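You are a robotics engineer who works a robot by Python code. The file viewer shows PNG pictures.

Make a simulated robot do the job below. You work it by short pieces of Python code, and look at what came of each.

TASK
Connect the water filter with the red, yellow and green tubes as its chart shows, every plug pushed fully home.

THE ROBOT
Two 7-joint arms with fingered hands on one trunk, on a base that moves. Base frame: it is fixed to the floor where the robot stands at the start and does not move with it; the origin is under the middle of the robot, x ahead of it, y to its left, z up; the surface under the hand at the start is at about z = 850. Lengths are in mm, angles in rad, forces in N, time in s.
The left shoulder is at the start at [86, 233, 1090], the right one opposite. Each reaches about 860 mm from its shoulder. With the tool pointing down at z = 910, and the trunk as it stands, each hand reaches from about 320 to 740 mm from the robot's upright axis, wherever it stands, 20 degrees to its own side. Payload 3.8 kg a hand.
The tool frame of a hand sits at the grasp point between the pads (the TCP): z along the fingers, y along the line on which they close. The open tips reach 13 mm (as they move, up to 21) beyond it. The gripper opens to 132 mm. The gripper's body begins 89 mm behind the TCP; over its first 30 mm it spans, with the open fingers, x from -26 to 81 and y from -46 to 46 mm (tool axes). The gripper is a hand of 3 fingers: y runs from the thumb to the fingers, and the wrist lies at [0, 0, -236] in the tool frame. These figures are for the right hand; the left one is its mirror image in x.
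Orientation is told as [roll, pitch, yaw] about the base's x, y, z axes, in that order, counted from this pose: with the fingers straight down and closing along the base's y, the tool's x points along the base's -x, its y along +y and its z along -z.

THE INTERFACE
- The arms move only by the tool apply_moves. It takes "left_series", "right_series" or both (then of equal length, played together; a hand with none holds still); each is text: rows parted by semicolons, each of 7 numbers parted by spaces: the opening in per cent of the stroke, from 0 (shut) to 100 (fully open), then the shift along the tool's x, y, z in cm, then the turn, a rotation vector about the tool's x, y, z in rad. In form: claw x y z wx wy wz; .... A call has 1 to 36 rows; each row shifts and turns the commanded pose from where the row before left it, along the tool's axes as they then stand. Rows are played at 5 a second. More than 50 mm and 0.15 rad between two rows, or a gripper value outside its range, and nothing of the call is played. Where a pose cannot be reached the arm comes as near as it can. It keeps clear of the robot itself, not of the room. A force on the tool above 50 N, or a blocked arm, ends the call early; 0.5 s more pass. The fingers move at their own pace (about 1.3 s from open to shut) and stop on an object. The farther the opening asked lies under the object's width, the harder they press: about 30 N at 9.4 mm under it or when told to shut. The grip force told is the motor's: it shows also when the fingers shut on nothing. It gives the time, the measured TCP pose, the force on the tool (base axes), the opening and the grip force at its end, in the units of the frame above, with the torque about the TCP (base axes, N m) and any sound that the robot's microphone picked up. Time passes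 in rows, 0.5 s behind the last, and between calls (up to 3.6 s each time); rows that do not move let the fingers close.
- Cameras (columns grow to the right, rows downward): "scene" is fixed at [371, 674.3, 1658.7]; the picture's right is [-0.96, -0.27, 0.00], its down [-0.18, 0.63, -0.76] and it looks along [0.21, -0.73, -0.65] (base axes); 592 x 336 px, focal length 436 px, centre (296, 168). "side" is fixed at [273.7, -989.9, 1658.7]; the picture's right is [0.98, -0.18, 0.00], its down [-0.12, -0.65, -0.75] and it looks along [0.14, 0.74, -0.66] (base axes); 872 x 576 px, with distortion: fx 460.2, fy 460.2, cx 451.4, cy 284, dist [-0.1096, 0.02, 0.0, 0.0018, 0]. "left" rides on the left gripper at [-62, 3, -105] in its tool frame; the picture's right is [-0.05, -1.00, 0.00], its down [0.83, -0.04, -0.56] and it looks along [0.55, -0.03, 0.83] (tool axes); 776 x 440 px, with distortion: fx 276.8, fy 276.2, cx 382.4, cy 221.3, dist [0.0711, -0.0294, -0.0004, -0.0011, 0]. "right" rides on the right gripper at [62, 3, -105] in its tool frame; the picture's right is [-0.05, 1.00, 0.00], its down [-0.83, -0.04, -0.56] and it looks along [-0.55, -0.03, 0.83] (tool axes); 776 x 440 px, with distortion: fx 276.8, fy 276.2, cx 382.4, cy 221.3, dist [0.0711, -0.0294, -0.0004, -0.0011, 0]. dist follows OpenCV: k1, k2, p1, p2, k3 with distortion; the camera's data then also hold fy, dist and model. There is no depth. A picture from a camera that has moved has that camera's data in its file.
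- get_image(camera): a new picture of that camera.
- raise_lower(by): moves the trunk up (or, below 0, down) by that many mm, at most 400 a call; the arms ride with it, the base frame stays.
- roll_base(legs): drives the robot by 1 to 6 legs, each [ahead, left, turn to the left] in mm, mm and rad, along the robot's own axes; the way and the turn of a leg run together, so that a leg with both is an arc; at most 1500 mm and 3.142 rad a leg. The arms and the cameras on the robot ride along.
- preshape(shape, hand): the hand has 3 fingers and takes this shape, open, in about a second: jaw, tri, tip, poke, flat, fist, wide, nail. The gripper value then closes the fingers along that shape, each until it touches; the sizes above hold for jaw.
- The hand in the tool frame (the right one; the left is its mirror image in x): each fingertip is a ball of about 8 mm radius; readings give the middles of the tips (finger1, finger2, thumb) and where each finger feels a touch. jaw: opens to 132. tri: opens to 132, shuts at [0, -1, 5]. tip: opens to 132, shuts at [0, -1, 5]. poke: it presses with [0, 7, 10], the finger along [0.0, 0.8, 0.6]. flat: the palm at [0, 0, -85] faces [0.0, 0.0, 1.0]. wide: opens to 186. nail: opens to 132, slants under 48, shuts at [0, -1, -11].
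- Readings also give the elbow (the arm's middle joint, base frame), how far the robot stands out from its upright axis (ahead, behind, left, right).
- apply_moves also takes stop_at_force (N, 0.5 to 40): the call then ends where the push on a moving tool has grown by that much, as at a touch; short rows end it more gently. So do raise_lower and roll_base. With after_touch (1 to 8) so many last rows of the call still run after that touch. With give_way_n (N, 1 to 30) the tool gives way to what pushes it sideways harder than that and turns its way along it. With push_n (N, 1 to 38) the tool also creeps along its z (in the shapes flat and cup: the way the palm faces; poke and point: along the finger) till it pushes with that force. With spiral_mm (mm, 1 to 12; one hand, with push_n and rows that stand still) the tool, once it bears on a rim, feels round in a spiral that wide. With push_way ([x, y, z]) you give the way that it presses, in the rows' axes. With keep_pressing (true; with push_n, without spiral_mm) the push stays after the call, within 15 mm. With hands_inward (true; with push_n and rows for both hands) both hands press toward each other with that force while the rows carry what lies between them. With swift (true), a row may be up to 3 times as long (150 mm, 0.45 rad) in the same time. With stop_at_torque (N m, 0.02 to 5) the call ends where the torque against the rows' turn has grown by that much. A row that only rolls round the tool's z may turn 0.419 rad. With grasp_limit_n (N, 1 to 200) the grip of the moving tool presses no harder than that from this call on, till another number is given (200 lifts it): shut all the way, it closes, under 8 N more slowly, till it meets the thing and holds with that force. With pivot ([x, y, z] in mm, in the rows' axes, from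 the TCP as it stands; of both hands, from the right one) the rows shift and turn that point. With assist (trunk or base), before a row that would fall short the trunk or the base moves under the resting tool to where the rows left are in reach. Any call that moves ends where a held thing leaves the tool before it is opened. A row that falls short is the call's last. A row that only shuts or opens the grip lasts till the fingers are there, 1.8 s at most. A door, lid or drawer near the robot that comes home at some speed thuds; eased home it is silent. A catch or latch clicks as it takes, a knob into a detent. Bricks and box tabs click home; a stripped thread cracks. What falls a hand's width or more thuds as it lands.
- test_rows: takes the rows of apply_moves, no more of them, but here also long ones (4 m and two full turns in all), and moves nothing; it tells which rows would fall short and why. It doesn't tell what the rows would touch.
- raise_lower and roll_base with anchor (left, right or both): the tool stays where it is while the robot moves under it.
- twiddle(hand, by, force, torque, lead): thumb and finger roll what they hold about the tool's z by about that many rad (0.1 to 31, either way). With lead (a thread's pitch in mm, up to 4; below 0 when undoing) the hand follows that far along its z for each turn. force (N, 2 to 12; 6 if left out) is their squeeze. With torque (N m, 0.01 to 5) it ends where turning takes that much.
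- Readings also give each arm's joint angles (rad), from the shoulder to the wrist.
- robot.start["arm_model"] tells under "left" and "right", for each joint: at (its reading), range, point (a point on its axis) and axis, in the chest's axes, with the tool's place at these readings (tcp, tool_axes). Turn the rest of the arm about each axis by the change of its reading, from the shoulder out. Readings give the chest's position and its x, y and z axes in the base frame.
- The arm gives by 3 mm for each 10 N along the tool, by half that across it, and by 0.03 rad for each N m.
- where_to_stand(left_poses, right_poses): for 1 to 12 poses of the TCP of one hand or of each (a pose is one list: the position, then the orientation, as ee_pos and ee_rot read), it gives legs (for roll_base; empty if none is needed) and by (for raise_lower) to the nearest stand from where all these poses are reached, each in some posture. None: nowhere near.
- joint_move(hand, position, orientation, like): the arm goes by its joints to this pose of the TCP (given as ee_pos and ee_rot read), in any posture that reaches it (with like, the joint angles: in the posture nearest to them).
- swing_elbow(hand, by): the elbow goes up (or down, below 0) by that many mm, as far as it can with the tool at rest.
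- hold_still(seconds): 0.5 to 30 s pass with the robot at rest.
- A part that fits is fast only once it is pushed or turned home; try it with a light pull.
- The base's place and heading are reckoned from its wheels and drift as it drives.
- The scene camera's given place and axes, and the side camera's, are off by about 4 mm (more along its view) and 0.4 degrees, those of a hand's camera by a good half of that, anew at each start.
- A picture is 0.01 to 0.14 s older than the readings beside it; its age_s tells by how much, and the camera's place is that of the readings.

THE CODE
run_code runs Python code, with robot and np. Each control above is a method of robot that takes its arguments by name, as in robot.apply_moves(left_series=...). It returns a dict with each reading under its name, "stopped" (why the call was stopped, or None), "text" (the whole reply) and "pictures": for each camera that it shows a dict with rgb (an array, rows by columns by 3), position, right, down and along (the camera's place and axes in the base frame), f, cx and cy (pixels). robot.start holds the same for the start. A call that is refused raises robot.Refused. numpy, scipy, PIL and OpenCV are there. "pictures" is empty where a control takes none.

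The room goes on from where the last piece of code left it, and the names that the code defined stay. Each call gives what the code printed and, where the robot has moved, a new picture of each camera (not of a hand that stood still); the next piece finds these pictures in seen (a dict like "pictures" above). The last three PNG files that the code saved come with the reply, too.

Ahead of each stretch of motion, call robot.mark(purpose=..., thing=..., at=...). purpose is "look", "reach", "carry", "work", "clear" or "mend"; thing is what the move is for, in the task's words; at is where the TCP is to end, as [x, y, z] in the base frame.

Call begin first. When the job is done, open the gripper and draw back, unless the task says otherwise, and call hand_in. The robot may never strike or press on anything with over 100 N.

Request:
begin()

```text
The code runs in /workdir/runs/start0.
t: 0.0
left_ee_pos: [507.0, 2.5, 986.6]
left_ee_rot: [-0.001, 0.0, 0.0]
left_contact_force: [-0.4, -0.9, 0.5]
left_torque: [0.01, -0.01, -0.02]
left_width: 131.7
left_finger_force: 0.1
left_shape: jaw
left_fingertips: [[-12.0, 74.2, 5.4], [11.9, 73.8, 4.9], [-0.9, -74.5, 4.3]]
left_joint angles: [2.185, 0.703, -1.218, 1.48, -1.356, 1.74, -0.281]
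left_elbow: [398.2, 275.2, 1167.4]
right_ee_pos: [289.6, -331.9, 1234.3]
right_ee_rot: [-0.001, -0.001, 0.001]
right_contact_force: [-0.3, 0.9, -0.6]
right_torque: [-0.01, -0.01, 0.0]
right_width: 131.6
right_finger_force: 0.0
right_shape: jaw
right_fingertips: [[11.7, 73.3, 4.5], [-12.7, 74.1, 5.3], [0.6, -75.0, 3.7]]
right_joint angles: [0.869, 2.494, 0.234, 1.658, -0.546, 2.007, 2.079]
right_elbow: [54.1, -443.4, 1323.9]
trunk travel left (down, up): [-379.0, 102.0]
robot x, y, heading: [-2.9, 1.1, -0.001]
stands out: [594.0, 280.0, 339.0, 523.0]
chest position: [40.3, 1.7, 1078.8]
chest axes: [[0.8965, 0.0, -0.4431], [0.0, 1.0, 0.0], [0.4431, 0.0, 0.8965]]
at 0 s; pictures: scene, right, left, side
```

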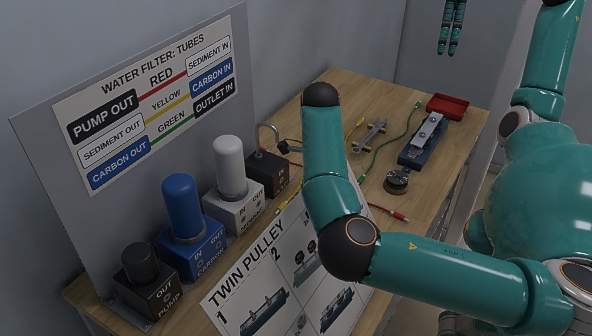

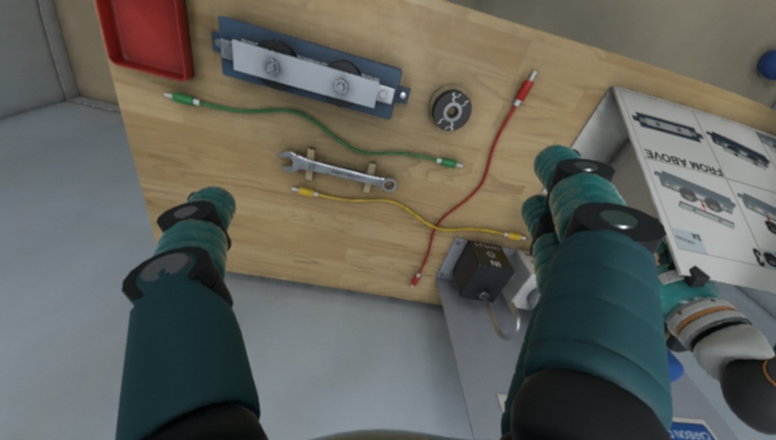

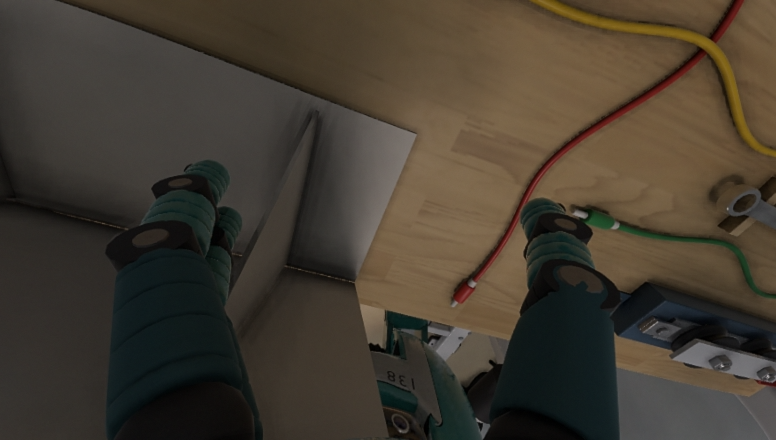

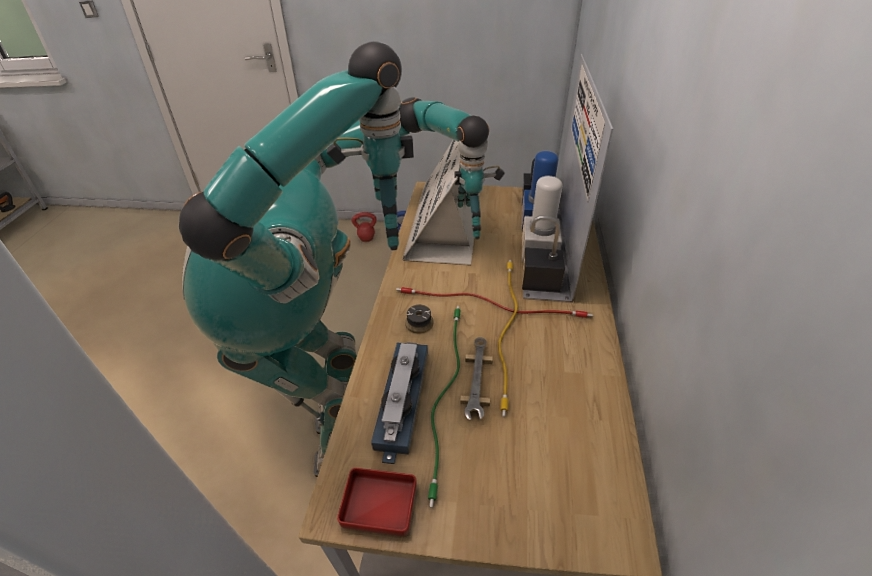

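```python
from PIL import Image
import cv2, json
st=robot.start
print(st.keys())
print(st['text'])
for k,p in st['pictures'].items():
    print(k,{a:(b if a!='rgb' else b.shape) for a,b in p.items()})
print(st['arm_model'])
def up(img,box=None,s=3,name='a.png'):
    if box: img=img[box[1]:box[3],box[0]:box[2]]
    im=cv2.resize(np.ascontiguousarray(img),None,fx=s,fy=s,interpolation=cv2.INTER_CUBIC)
    Image.fromarray(im).save(name)
P0=st['pictures']
up(P0['scene']['rgb'],None,3,'scene.png')
up(P0['side']['rgb'],(300,130,660,560),3,'side.png')
up(P0['right']['rgb'],None,2,'right.png')
```

```text
dict_keys(['stopped', 'text', 't', 'left_ee_pos', 'left_ee_rot', 'left_contact_force', 'left_torque', 'left_width', 'left_finger_force', 'left_shape', 'left_fingertips', 'left_joint angles', 'left_elbow', 'right_ee_pos', 'right_ee_rot', 'right_contact_force', 'right_torque', 'right_width', 'right_finger_force', 'right_shape', 'right_fingertips', 'right_joint angles', 'right_elbow', 'trunk travel left (down, up)', 'robot x, y, heading', 'stands out', 'chest position', 'chest axes', 'pictures', 'arm_model'])
t: 0.0
left_ee_pos: [507.0, 2.5, 986.6]
left_ee_rot: [-0.001, 0.0, 0.0]
left_contact_force: [-0.4, -0.9, 0.5]
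left_torque: [0.01, -0.01, -0.02]
left_width: 131.7
left_finger_force: 0.1
left_shape: jaw
left_fingertips: [[-12.0, 74.2, 5.4], [11.9, 73.8, 4.9], [-0.9, -74.5, 4.3]]
left_joint angles: [2.185, 0.703, -1.218, 1.48, -1.356, 1.74, -0.281]
left_elbow: [398.2, 275.2, 1167.4]
right_ee_pos: [289.6, -331.9, 1234.3]
right_ee_rot: [-0.001, -0.001, 0.001]
right_contact_force: [-0.3, 0.9, -0.6]
right_torque: [-0.01, -0.01, 0.0]
right_width: 131.6
right_finger_force: 0.0
right_shape: jaw
right_fingertips: [[11.7, 73.3, 4.5], [-12.7, 74.1, 5.3], [0.6, -75.0, 3.7]]
right_joint angles: [0.869, 2.494, 0.234, 1.658, -0.546, 2.007, 2.079]
right_elbow: [54.1, -443.4, 1323.9]
trunk travel left (down, up): [-379.0, 102.0]
robot x, y, heading: [-2.9, 1.1, -0.001]
stands out: [594.0, 280.0, 339.0, 523.0]
chest position: [40.3, 1.7, 1078.8]
chest axes: [[0.8965, 0.0, -0.4431], [0.0, 1.0, 0.0], [0.4431, 0.0, 0.8965]]
scene {'position': array([ 371. ,  674.3, 1658.7]), 'right': array([-0.9628, -0.2702,  0.    ]), 'down': array([-0.176 ,  0.627 , -0.7589]), 'along': array([ 0.2051, -0.7307, -0.6512]), 'f': 436.0, 'cx': 296.0, 'cy': 168.0, 'age_s': 0.101, 'rgb': (336, 592, 3)}
right {'position': array([ 226.5, -327.9, 1339.8]), 'right': array([ 5.130e-02,  9.987e-01, -3.000e-04]), 'down': array([ 0.8301, -0.0424,  0.556 ]), 'along': array([ 0.5553, -0.0288, -0.8312]), 'f': 276.8, 'cx': 382.4, 'cy': 221.3, 'fy': 276.2, 'dist': array([ 0.0711, -0.0294, -0.0004, -0.0011,  0.    ]), 'model': 'radial', 'age_s': 0.052, 'rgb': (440, 776, 3)}
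left {'position': array([ 569. ,    4.3, 1091.2]), 'right': array([ 5.200e-02, -9.986e-01,  1.000e-04]), 'down': array([-0.83  , -0.0432,  0.556 ]), 'along': array([-0.5552, -0.0289, -0.8312]), 'f': 276.8, 'cx': 382.4, 'cy': 221.3, 'fy': 276.2, 'dist': array([ 0.0711, -0.0294, -0.0004, -0.0011,  0.    ]), 'model': 'radial', 'age_s': 0.043, 'rgb': (440, 776, 3)}
side {'position': array([ 273.7, -989.9, 1658.7]), 'right': array([ 0.9831, -0.1833,  0.    ]), 'down': array([-0.1217, -0.6526, -0.7478]), 'along': array([ 0.1371,  0.7352, -0.6639]), 'f': 460.2, 'cx': 451.4, 'cy': 284.0, 'fy': 460.2, 'dist': array([-0.1096,  0.02  ,  0.    ,  0.0018,  0.    ]), 'model': 'radial', 'age_s': 0.099, 'rgb': (576, 872, 3)}
{'left': {'at': [2.1848, 0.70302, -1.21824, 1.47934, -1.3556, 1.74079, -0.281], 'range': [[-1.15192, 2.96706], [-0.40143, 2.56563], [-2.56563, 2.56563], [0.03491, 2.51327], [-2.86234, 2.86234], [-2.00713, 2.00713], [-3.00197, 3.00197]], 'point': [[20.0, 173.9, 0.0], [36.7, 233.4, 30.7], [109.4, 254.5, 90.9], [282.1, 275.0, 237.7], [320.2, 193.9, 281.5], [354.6, 2.3, 336.7], [379.0, 2.2, 287.4]], 'axis': [[0.0, -0.9553, -0.2955], [-0.5762, -0.2415, 0.7808], [-0.7519, -0.2181, -0.6222], [0.6514, -0.0998, -0.7522], [-0.1702, 0.9469, -0.273], [0.8615, 0.2775, 0.4253], [-0.4427, 0.0002, 0.8967]], 'slides': [False, False, False, False, False, False, False], 'tcp': [459.2, 2.2, 124.8], 'tool_axes': [[-0.8967, -0.0002, -0.4427], [-0.0001, 1.0, -0.0003], [0.4427, -0.0002, -0.8967]]}, 'right': {'at': [0.86935, 2.49355, 0.23318, 1.65806, -0.54559, 2.00713, 2.07869], 'range': [[-1.15192, 2.96706], [-0.40143, 2.56563], [-2.56563, 2.56563], [0.03491, 2.51327], [-2.86234, 2.86234], [-2.00713, 2.00713], [-3.00197, 3.00197]], 'point': [[20.0, -173.9, 0.0], [35.6, -240.8, 6.9], [-7.5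, -305.1, 64.9], [-93.7, -443.7, 223.5], [-56.0, -420.4, 312.8], [49.6, -331.2, 460.6], [74.0, -331.2, 411.4]], 'axis': [[0.0, -0.9553, 0.2955], [-0.6453, -0.2257, -0.7298], [-0.4456, -0.6648, 0.5996], [-0.7529, 0.6407, 0.1509], [0.5214, 0.4407, 0.7307], [-0.4352, 0.8739, -0.2165], [0.4448, -0.0004, -0.8956]], 'slides': [False, False, False, False, False, False, False], 'tcp': [154.7, -331.3, 248.9], 'tool_axes': [[-0.8956, 0.0003, -0.4448], [0.0005, 1.0, -0.0002], [0.4448, -0.0004, -0.8956]]}}
at 0 s; pictures: scene.png, side.png, right.png
```

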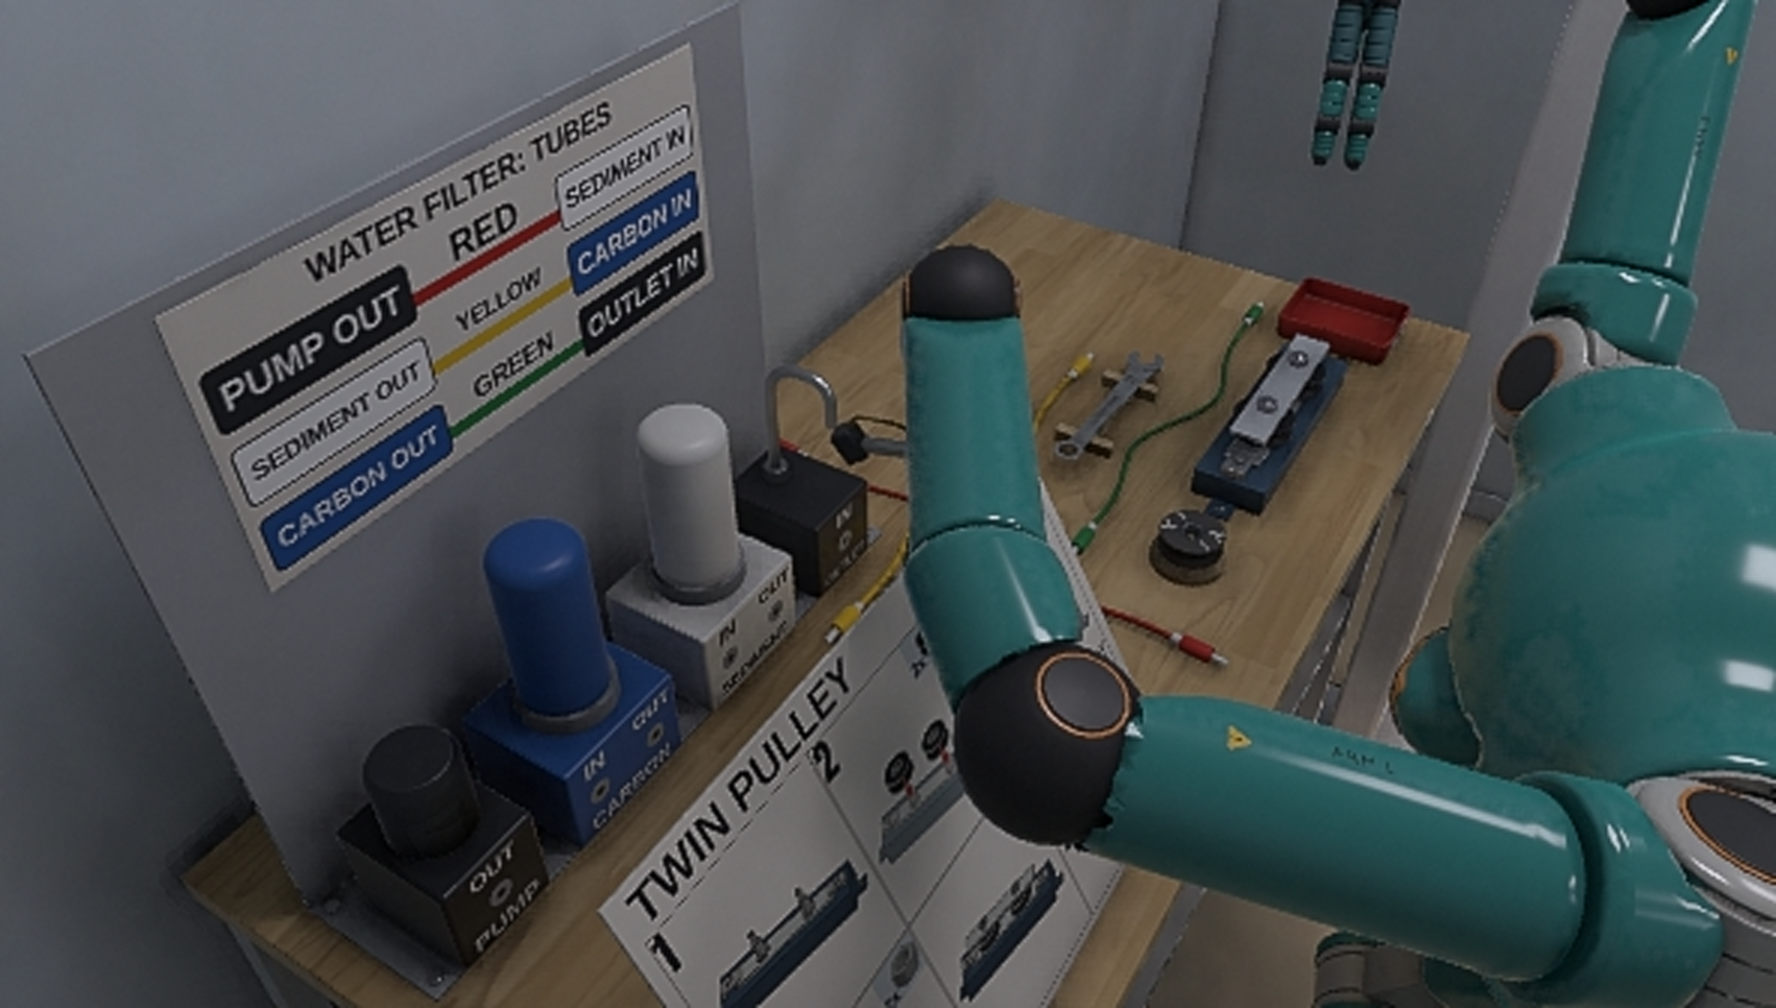

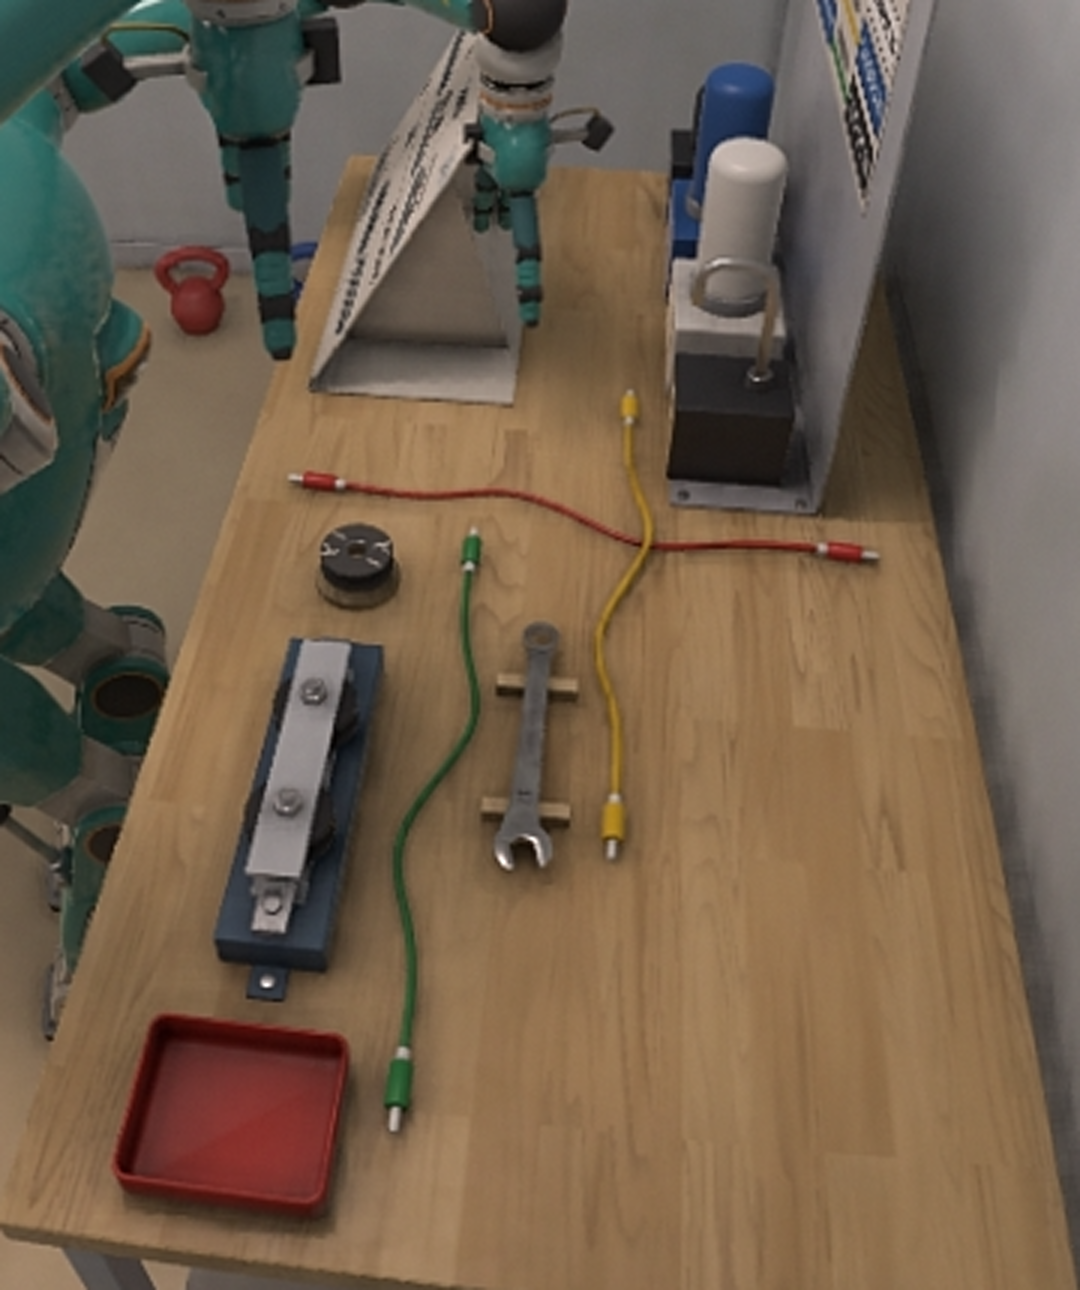

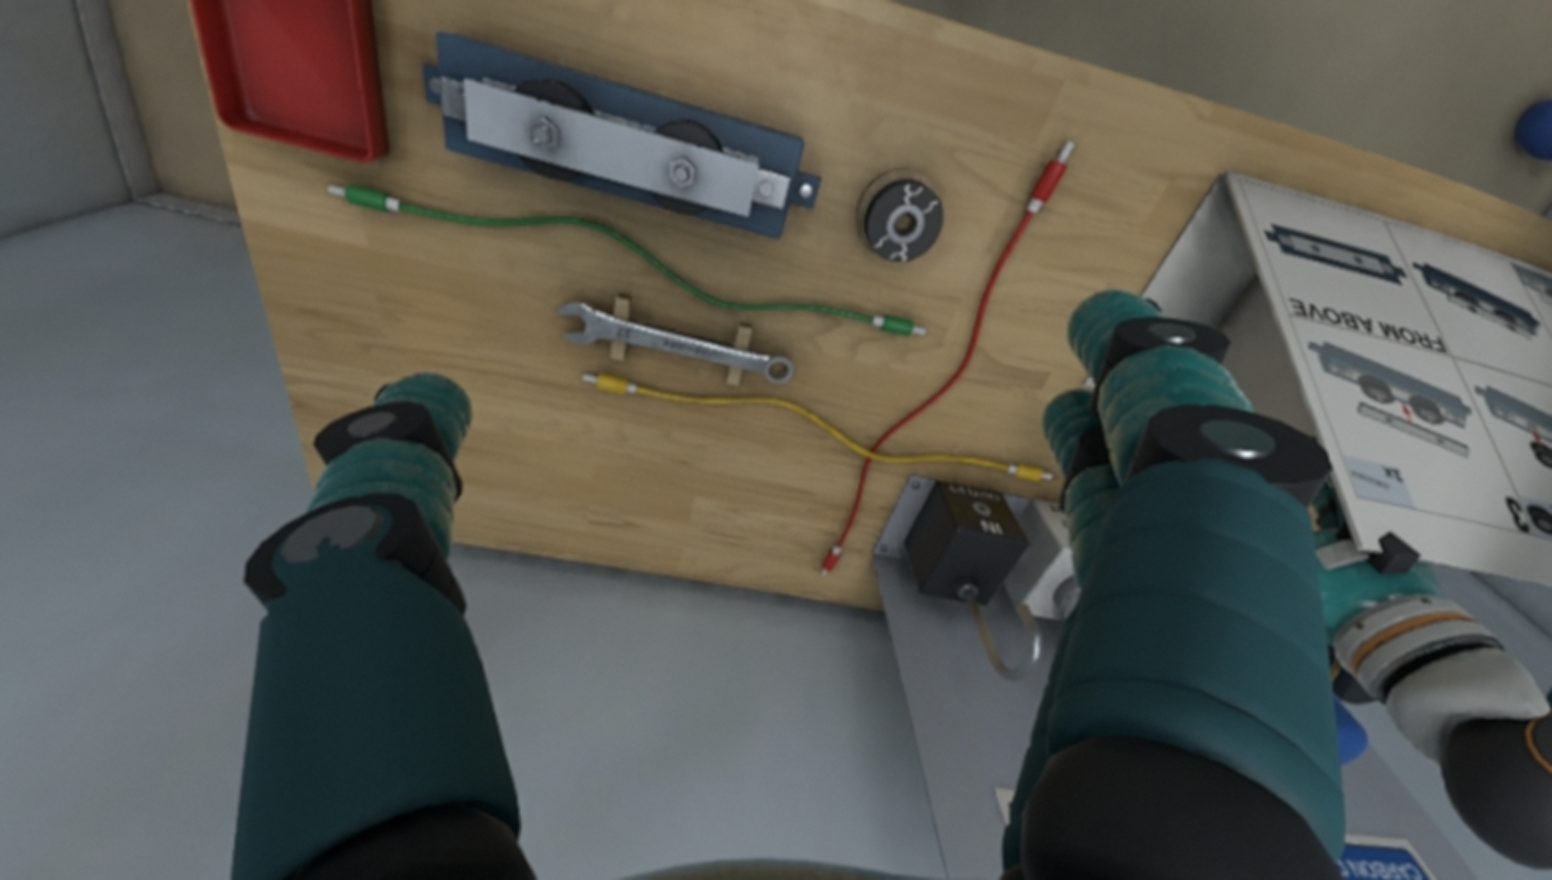

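```python
def K(p): return np.array([[p['f'],0,p['cx']],[0,p.get('fy',p['f']),p['cy']],[0,0,1.]])
def D(p): return np.array(p.get('dist',np.zeros(5)),float)
def Rc(p): return np.array([p['right'],p['down'],p['along']],float)
def ray(p,uv):
    n=cv2.undistortPointsIter(np.array([[uv]],float),K(p),D(p),None,None,(cv2.TERM_CRITERIA_COUNT|cv2.TERM_CRITERIA_EPS,100,1e-9))[0,0]
    d=Rc(p).T@np.array([n[0],n[1],1.]); return np.array(p['position'],float),d/np.linalg.norm(d)
def onz(p,uv,z):
    o,d=ray(p,uv); return o+d*(z-o[2])/d[2]
def onplane(p,uv,pt,n):
    o,d=ray(p,uv); return o+d*((np.array(pt)-o)@n)/(d@n)
def proj(p,X):
    X=np.atleast_2d(np.array(X,float)); c=(X-p['position'])@Rc(p).T
    uv,_=cv2.projectPoints(c,np.zeros(3),np.zeros(3),K(p),D(p)); return uv[:,0]
def tri(*obs):
    A=np.zeros((3,3));b=np.zeros(3);rs=[]
    for p,uv in obs:
        o,d=ray(p,uv);M=np.eye(3)-np.outer(d,d);A+=M;b+=M@o;rs.append((o,M))
    X=np.linalg.solve(A,b);return X,[round(float(np.linalg.norm(M@(X-o))),1) for o,M in rs]
np.set_printoptions(precision=1,suppress=True)
def grid(img,box,s,name,step=10,gain=1.0):
    x0,y0,x1,y1=box
    im=img[y0:y1,x0:x1].astype(float)
    if gain!=1: im=255*(im/255)**(1/gain)
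    im=cv2.resize(im.clip(0,255).astype(np.uint8),None,fx=s,fy=s,interpolation=cv2.INTER_CUBIC)
    for x in range((x0//step+1)*step,x1,step):
        X=int((x-x0+.5)*s);cv2.line(im,(X,0),(X,8),(255,255,0),1);cv2.putText(im,str(x),(X-12,20),0,0.4,(255,255,0),1)
        for y in range((y0//step+1)*step,y1,step):
            cv2.circle(im,(X,int((y-y0+.5)*s)),1,(0,255,255),-1)
    for y in range((y0//step+1)*step,y1,step):
        Y=int((y-y0+.5)*s);cv2.line(im,(0,Y),(8,Y),(255,255,0),1);cv2.putText(im,str(y),(10,Y+4),0,0.4,(255,255,0),1)
    if name: Image.fromarray(im).save(name)
    return im
grid(P0['scene']['rgb'],(100,130,310,336),6,'a.png',gain=1.5)
grid(P0['side']['rgb'],(385,130,615,345),6,'b.png',gain=1.1)
grid(P0['right']['rgb'],(390,50,640,340),5,'c.png',gain=1.3)
```

```text
at 0 s; pictures: a.png, b.png, c.png
```

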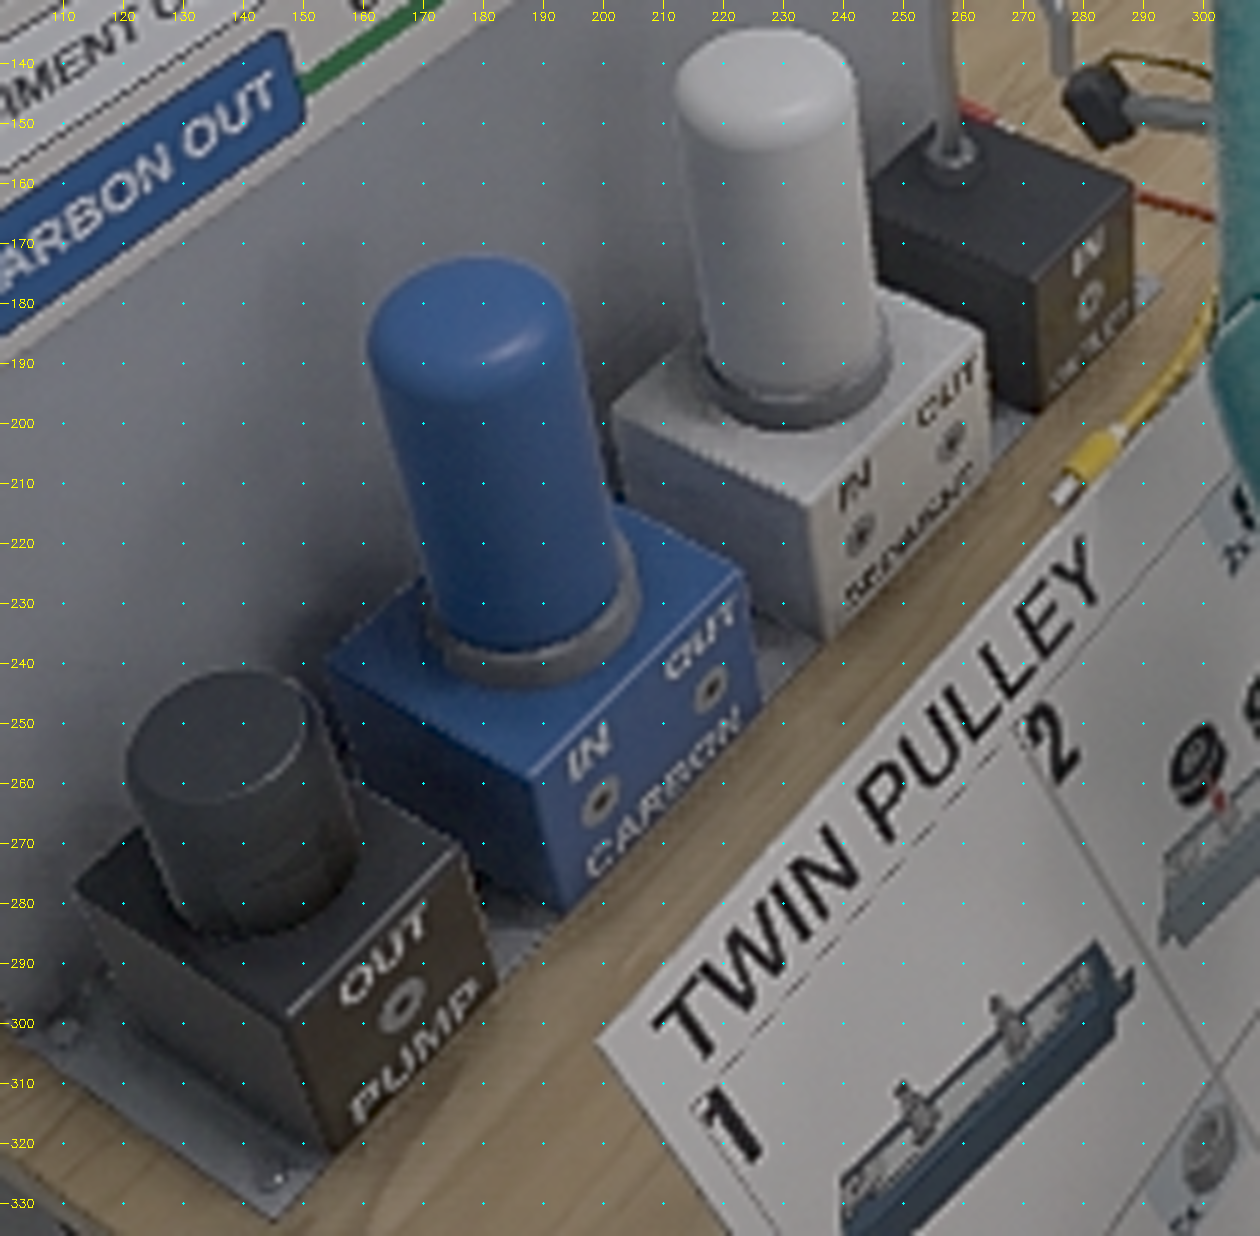

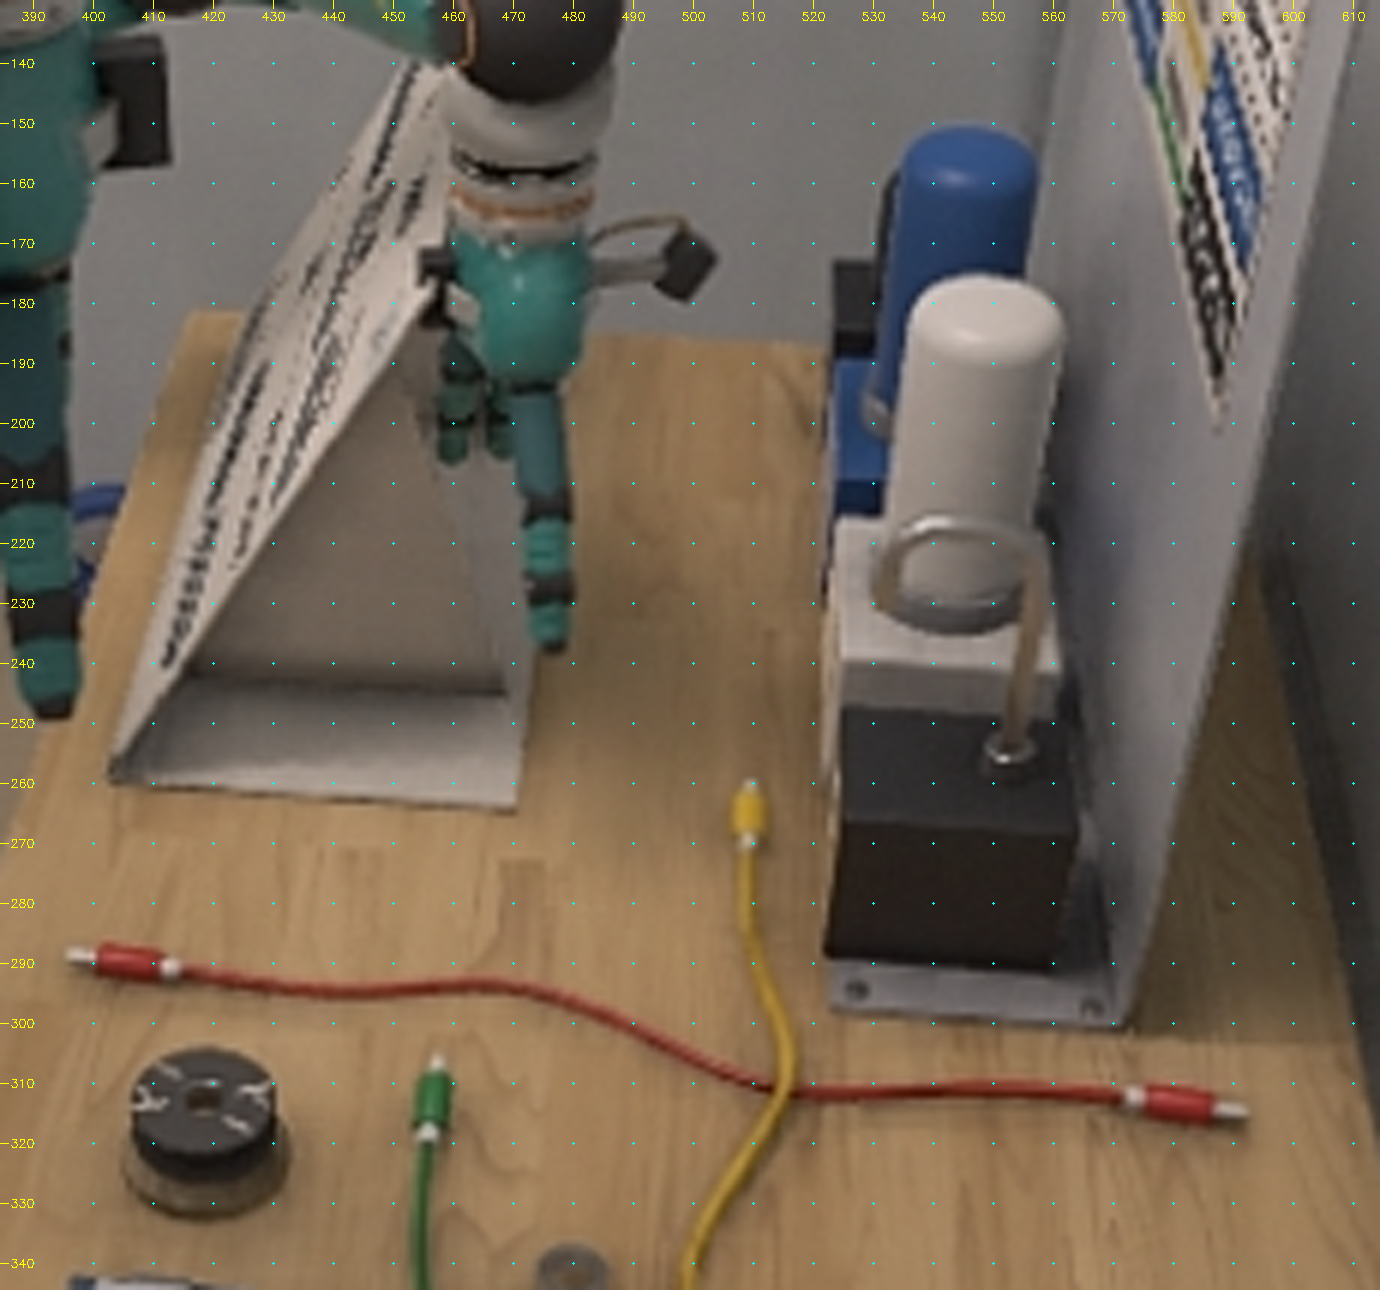

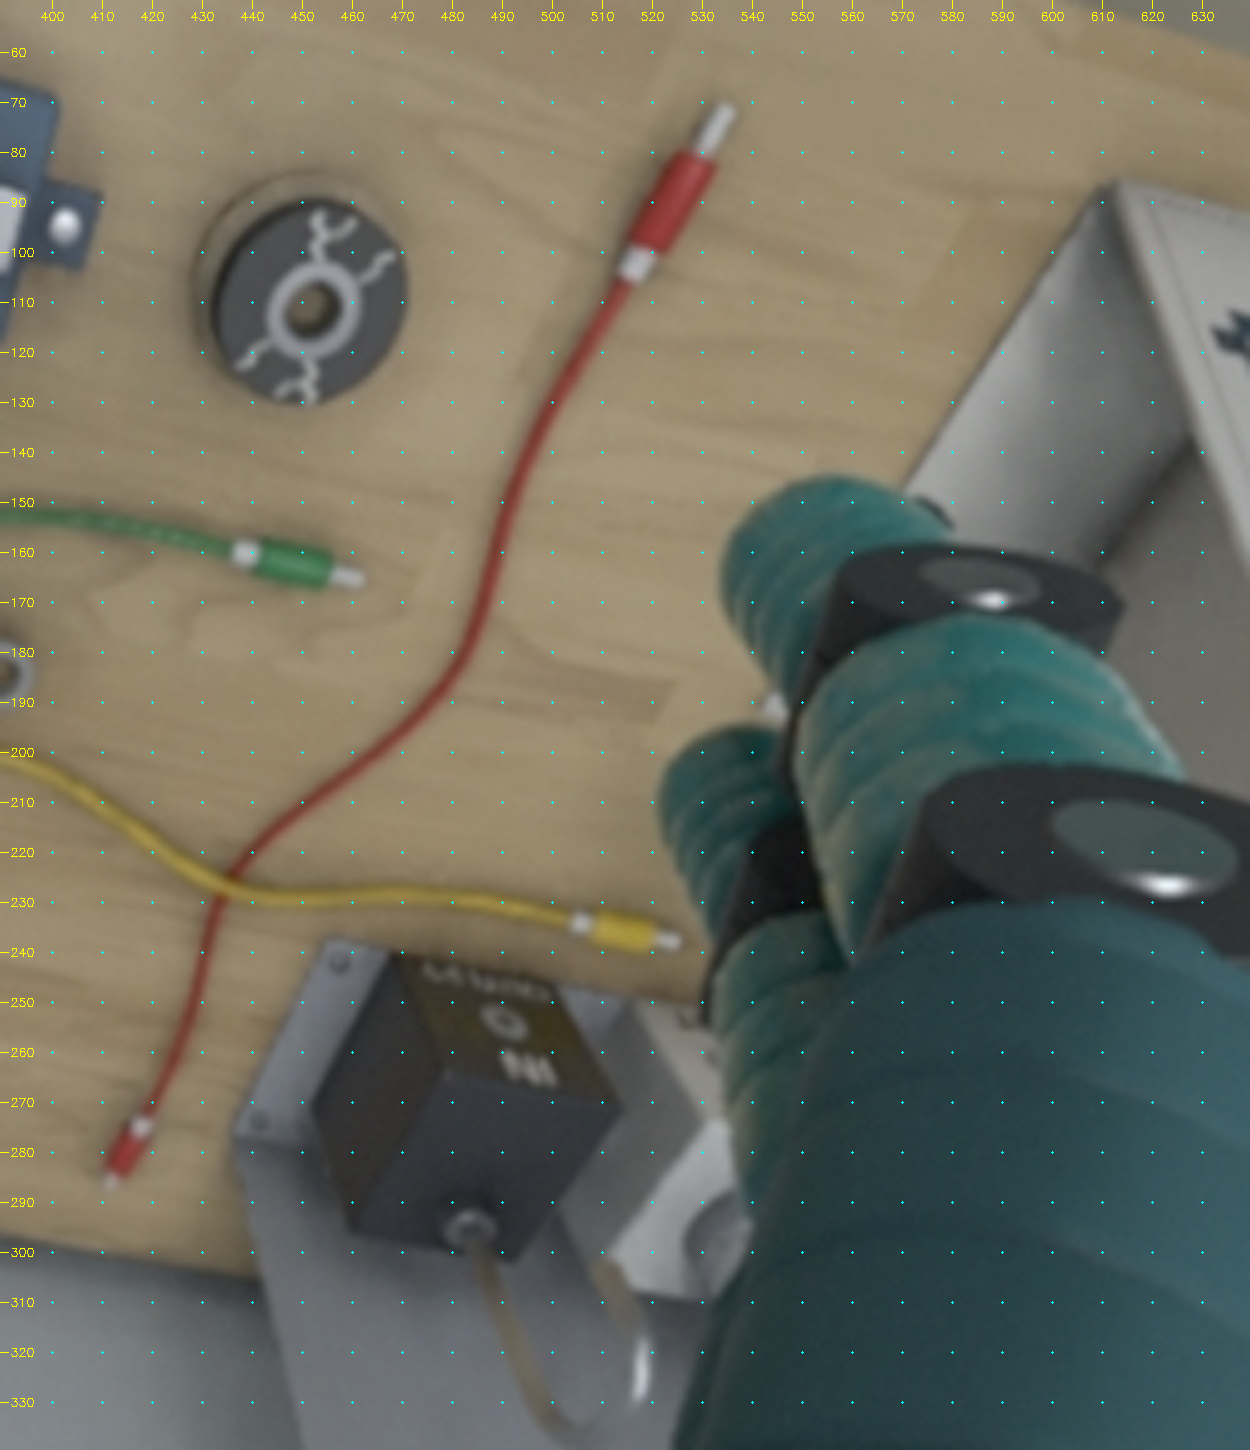

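```python
grid(P0['scene']['rgb'],(330,80,480,240),8,'a.png',gain=1.5)
grid(P0['side']['rgb'],(400,330,540,520),7,'b.png',gain=1.1)
grid(P0['left']['rgb'],(270,0,776,330),3,'c.png',step=20,gain=1.6)
```

```text
at 0 s; pictures: a.png, b.png, c.png
```

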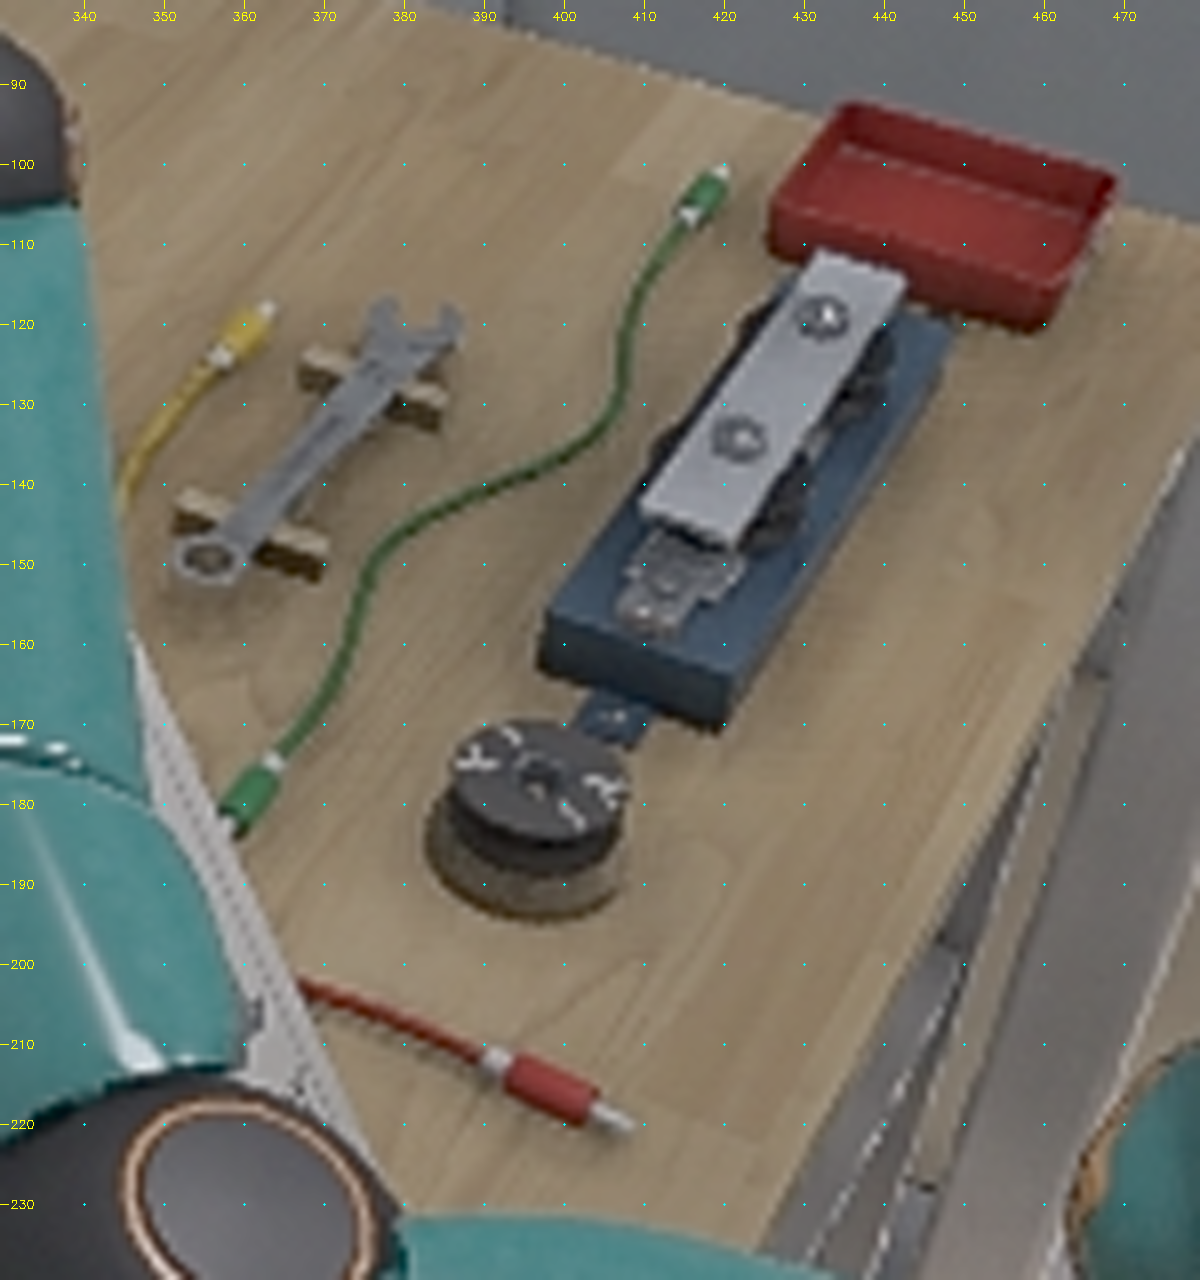

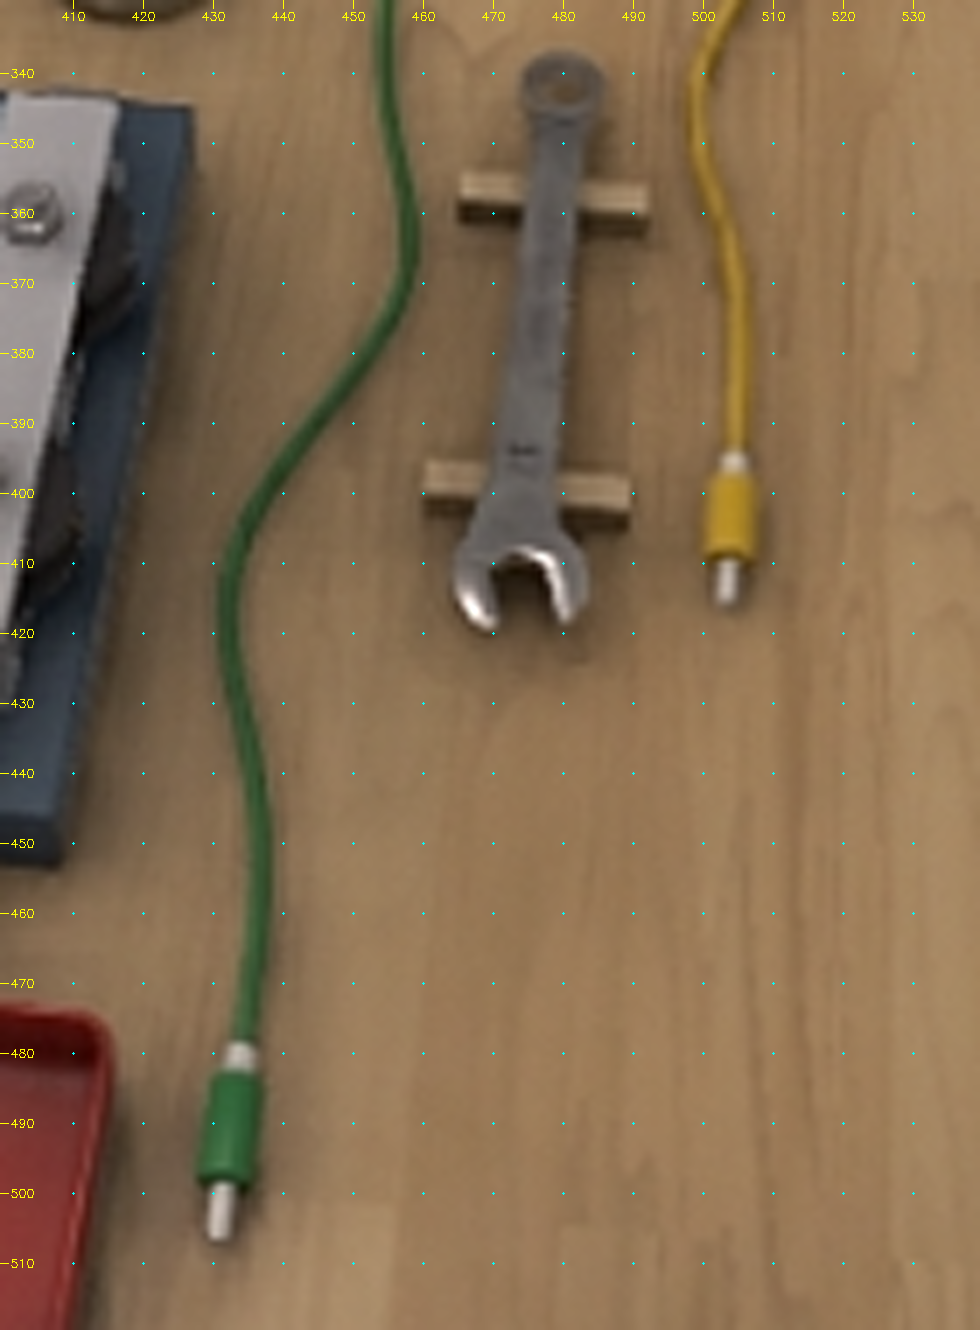

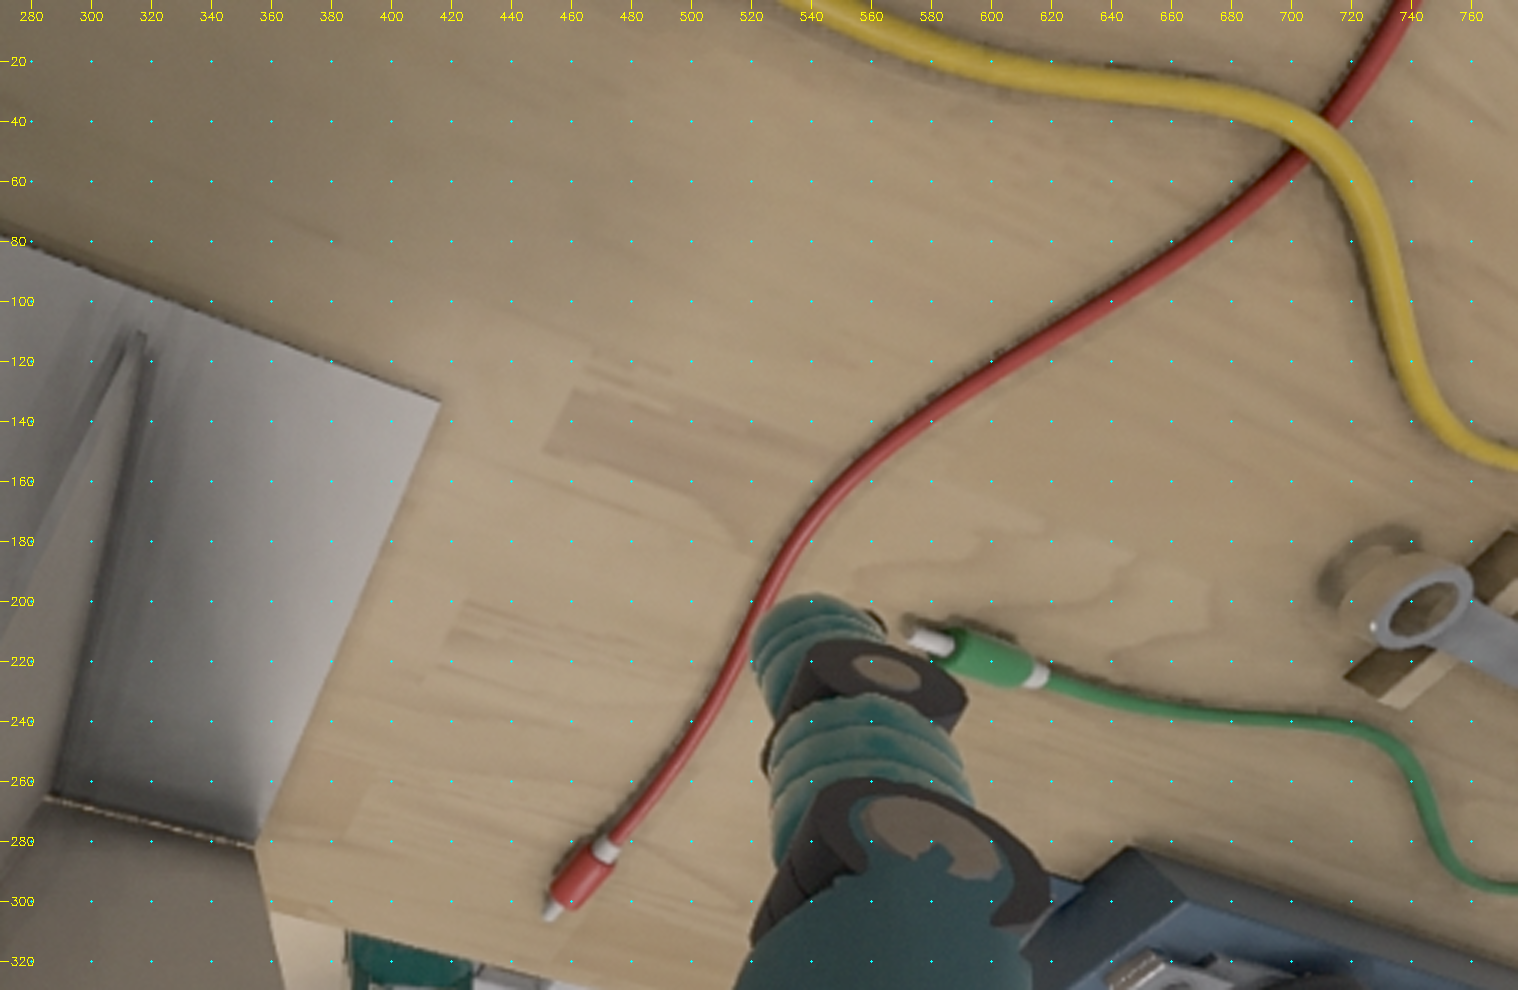

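```python
grid(P0['right']['rgb'],(150,70,400,220),6,'a.png',gain=1.3)
grid(P0['right']['rgb'],(590,60,776,340),5,'b.png',gain=1.3)
grid(P0['scene']['rgb'],(190,130,400,336),6,'c.png',gain=1.5)
```

```text
at 0 s; pictures: a.png, b.png, c.png
```

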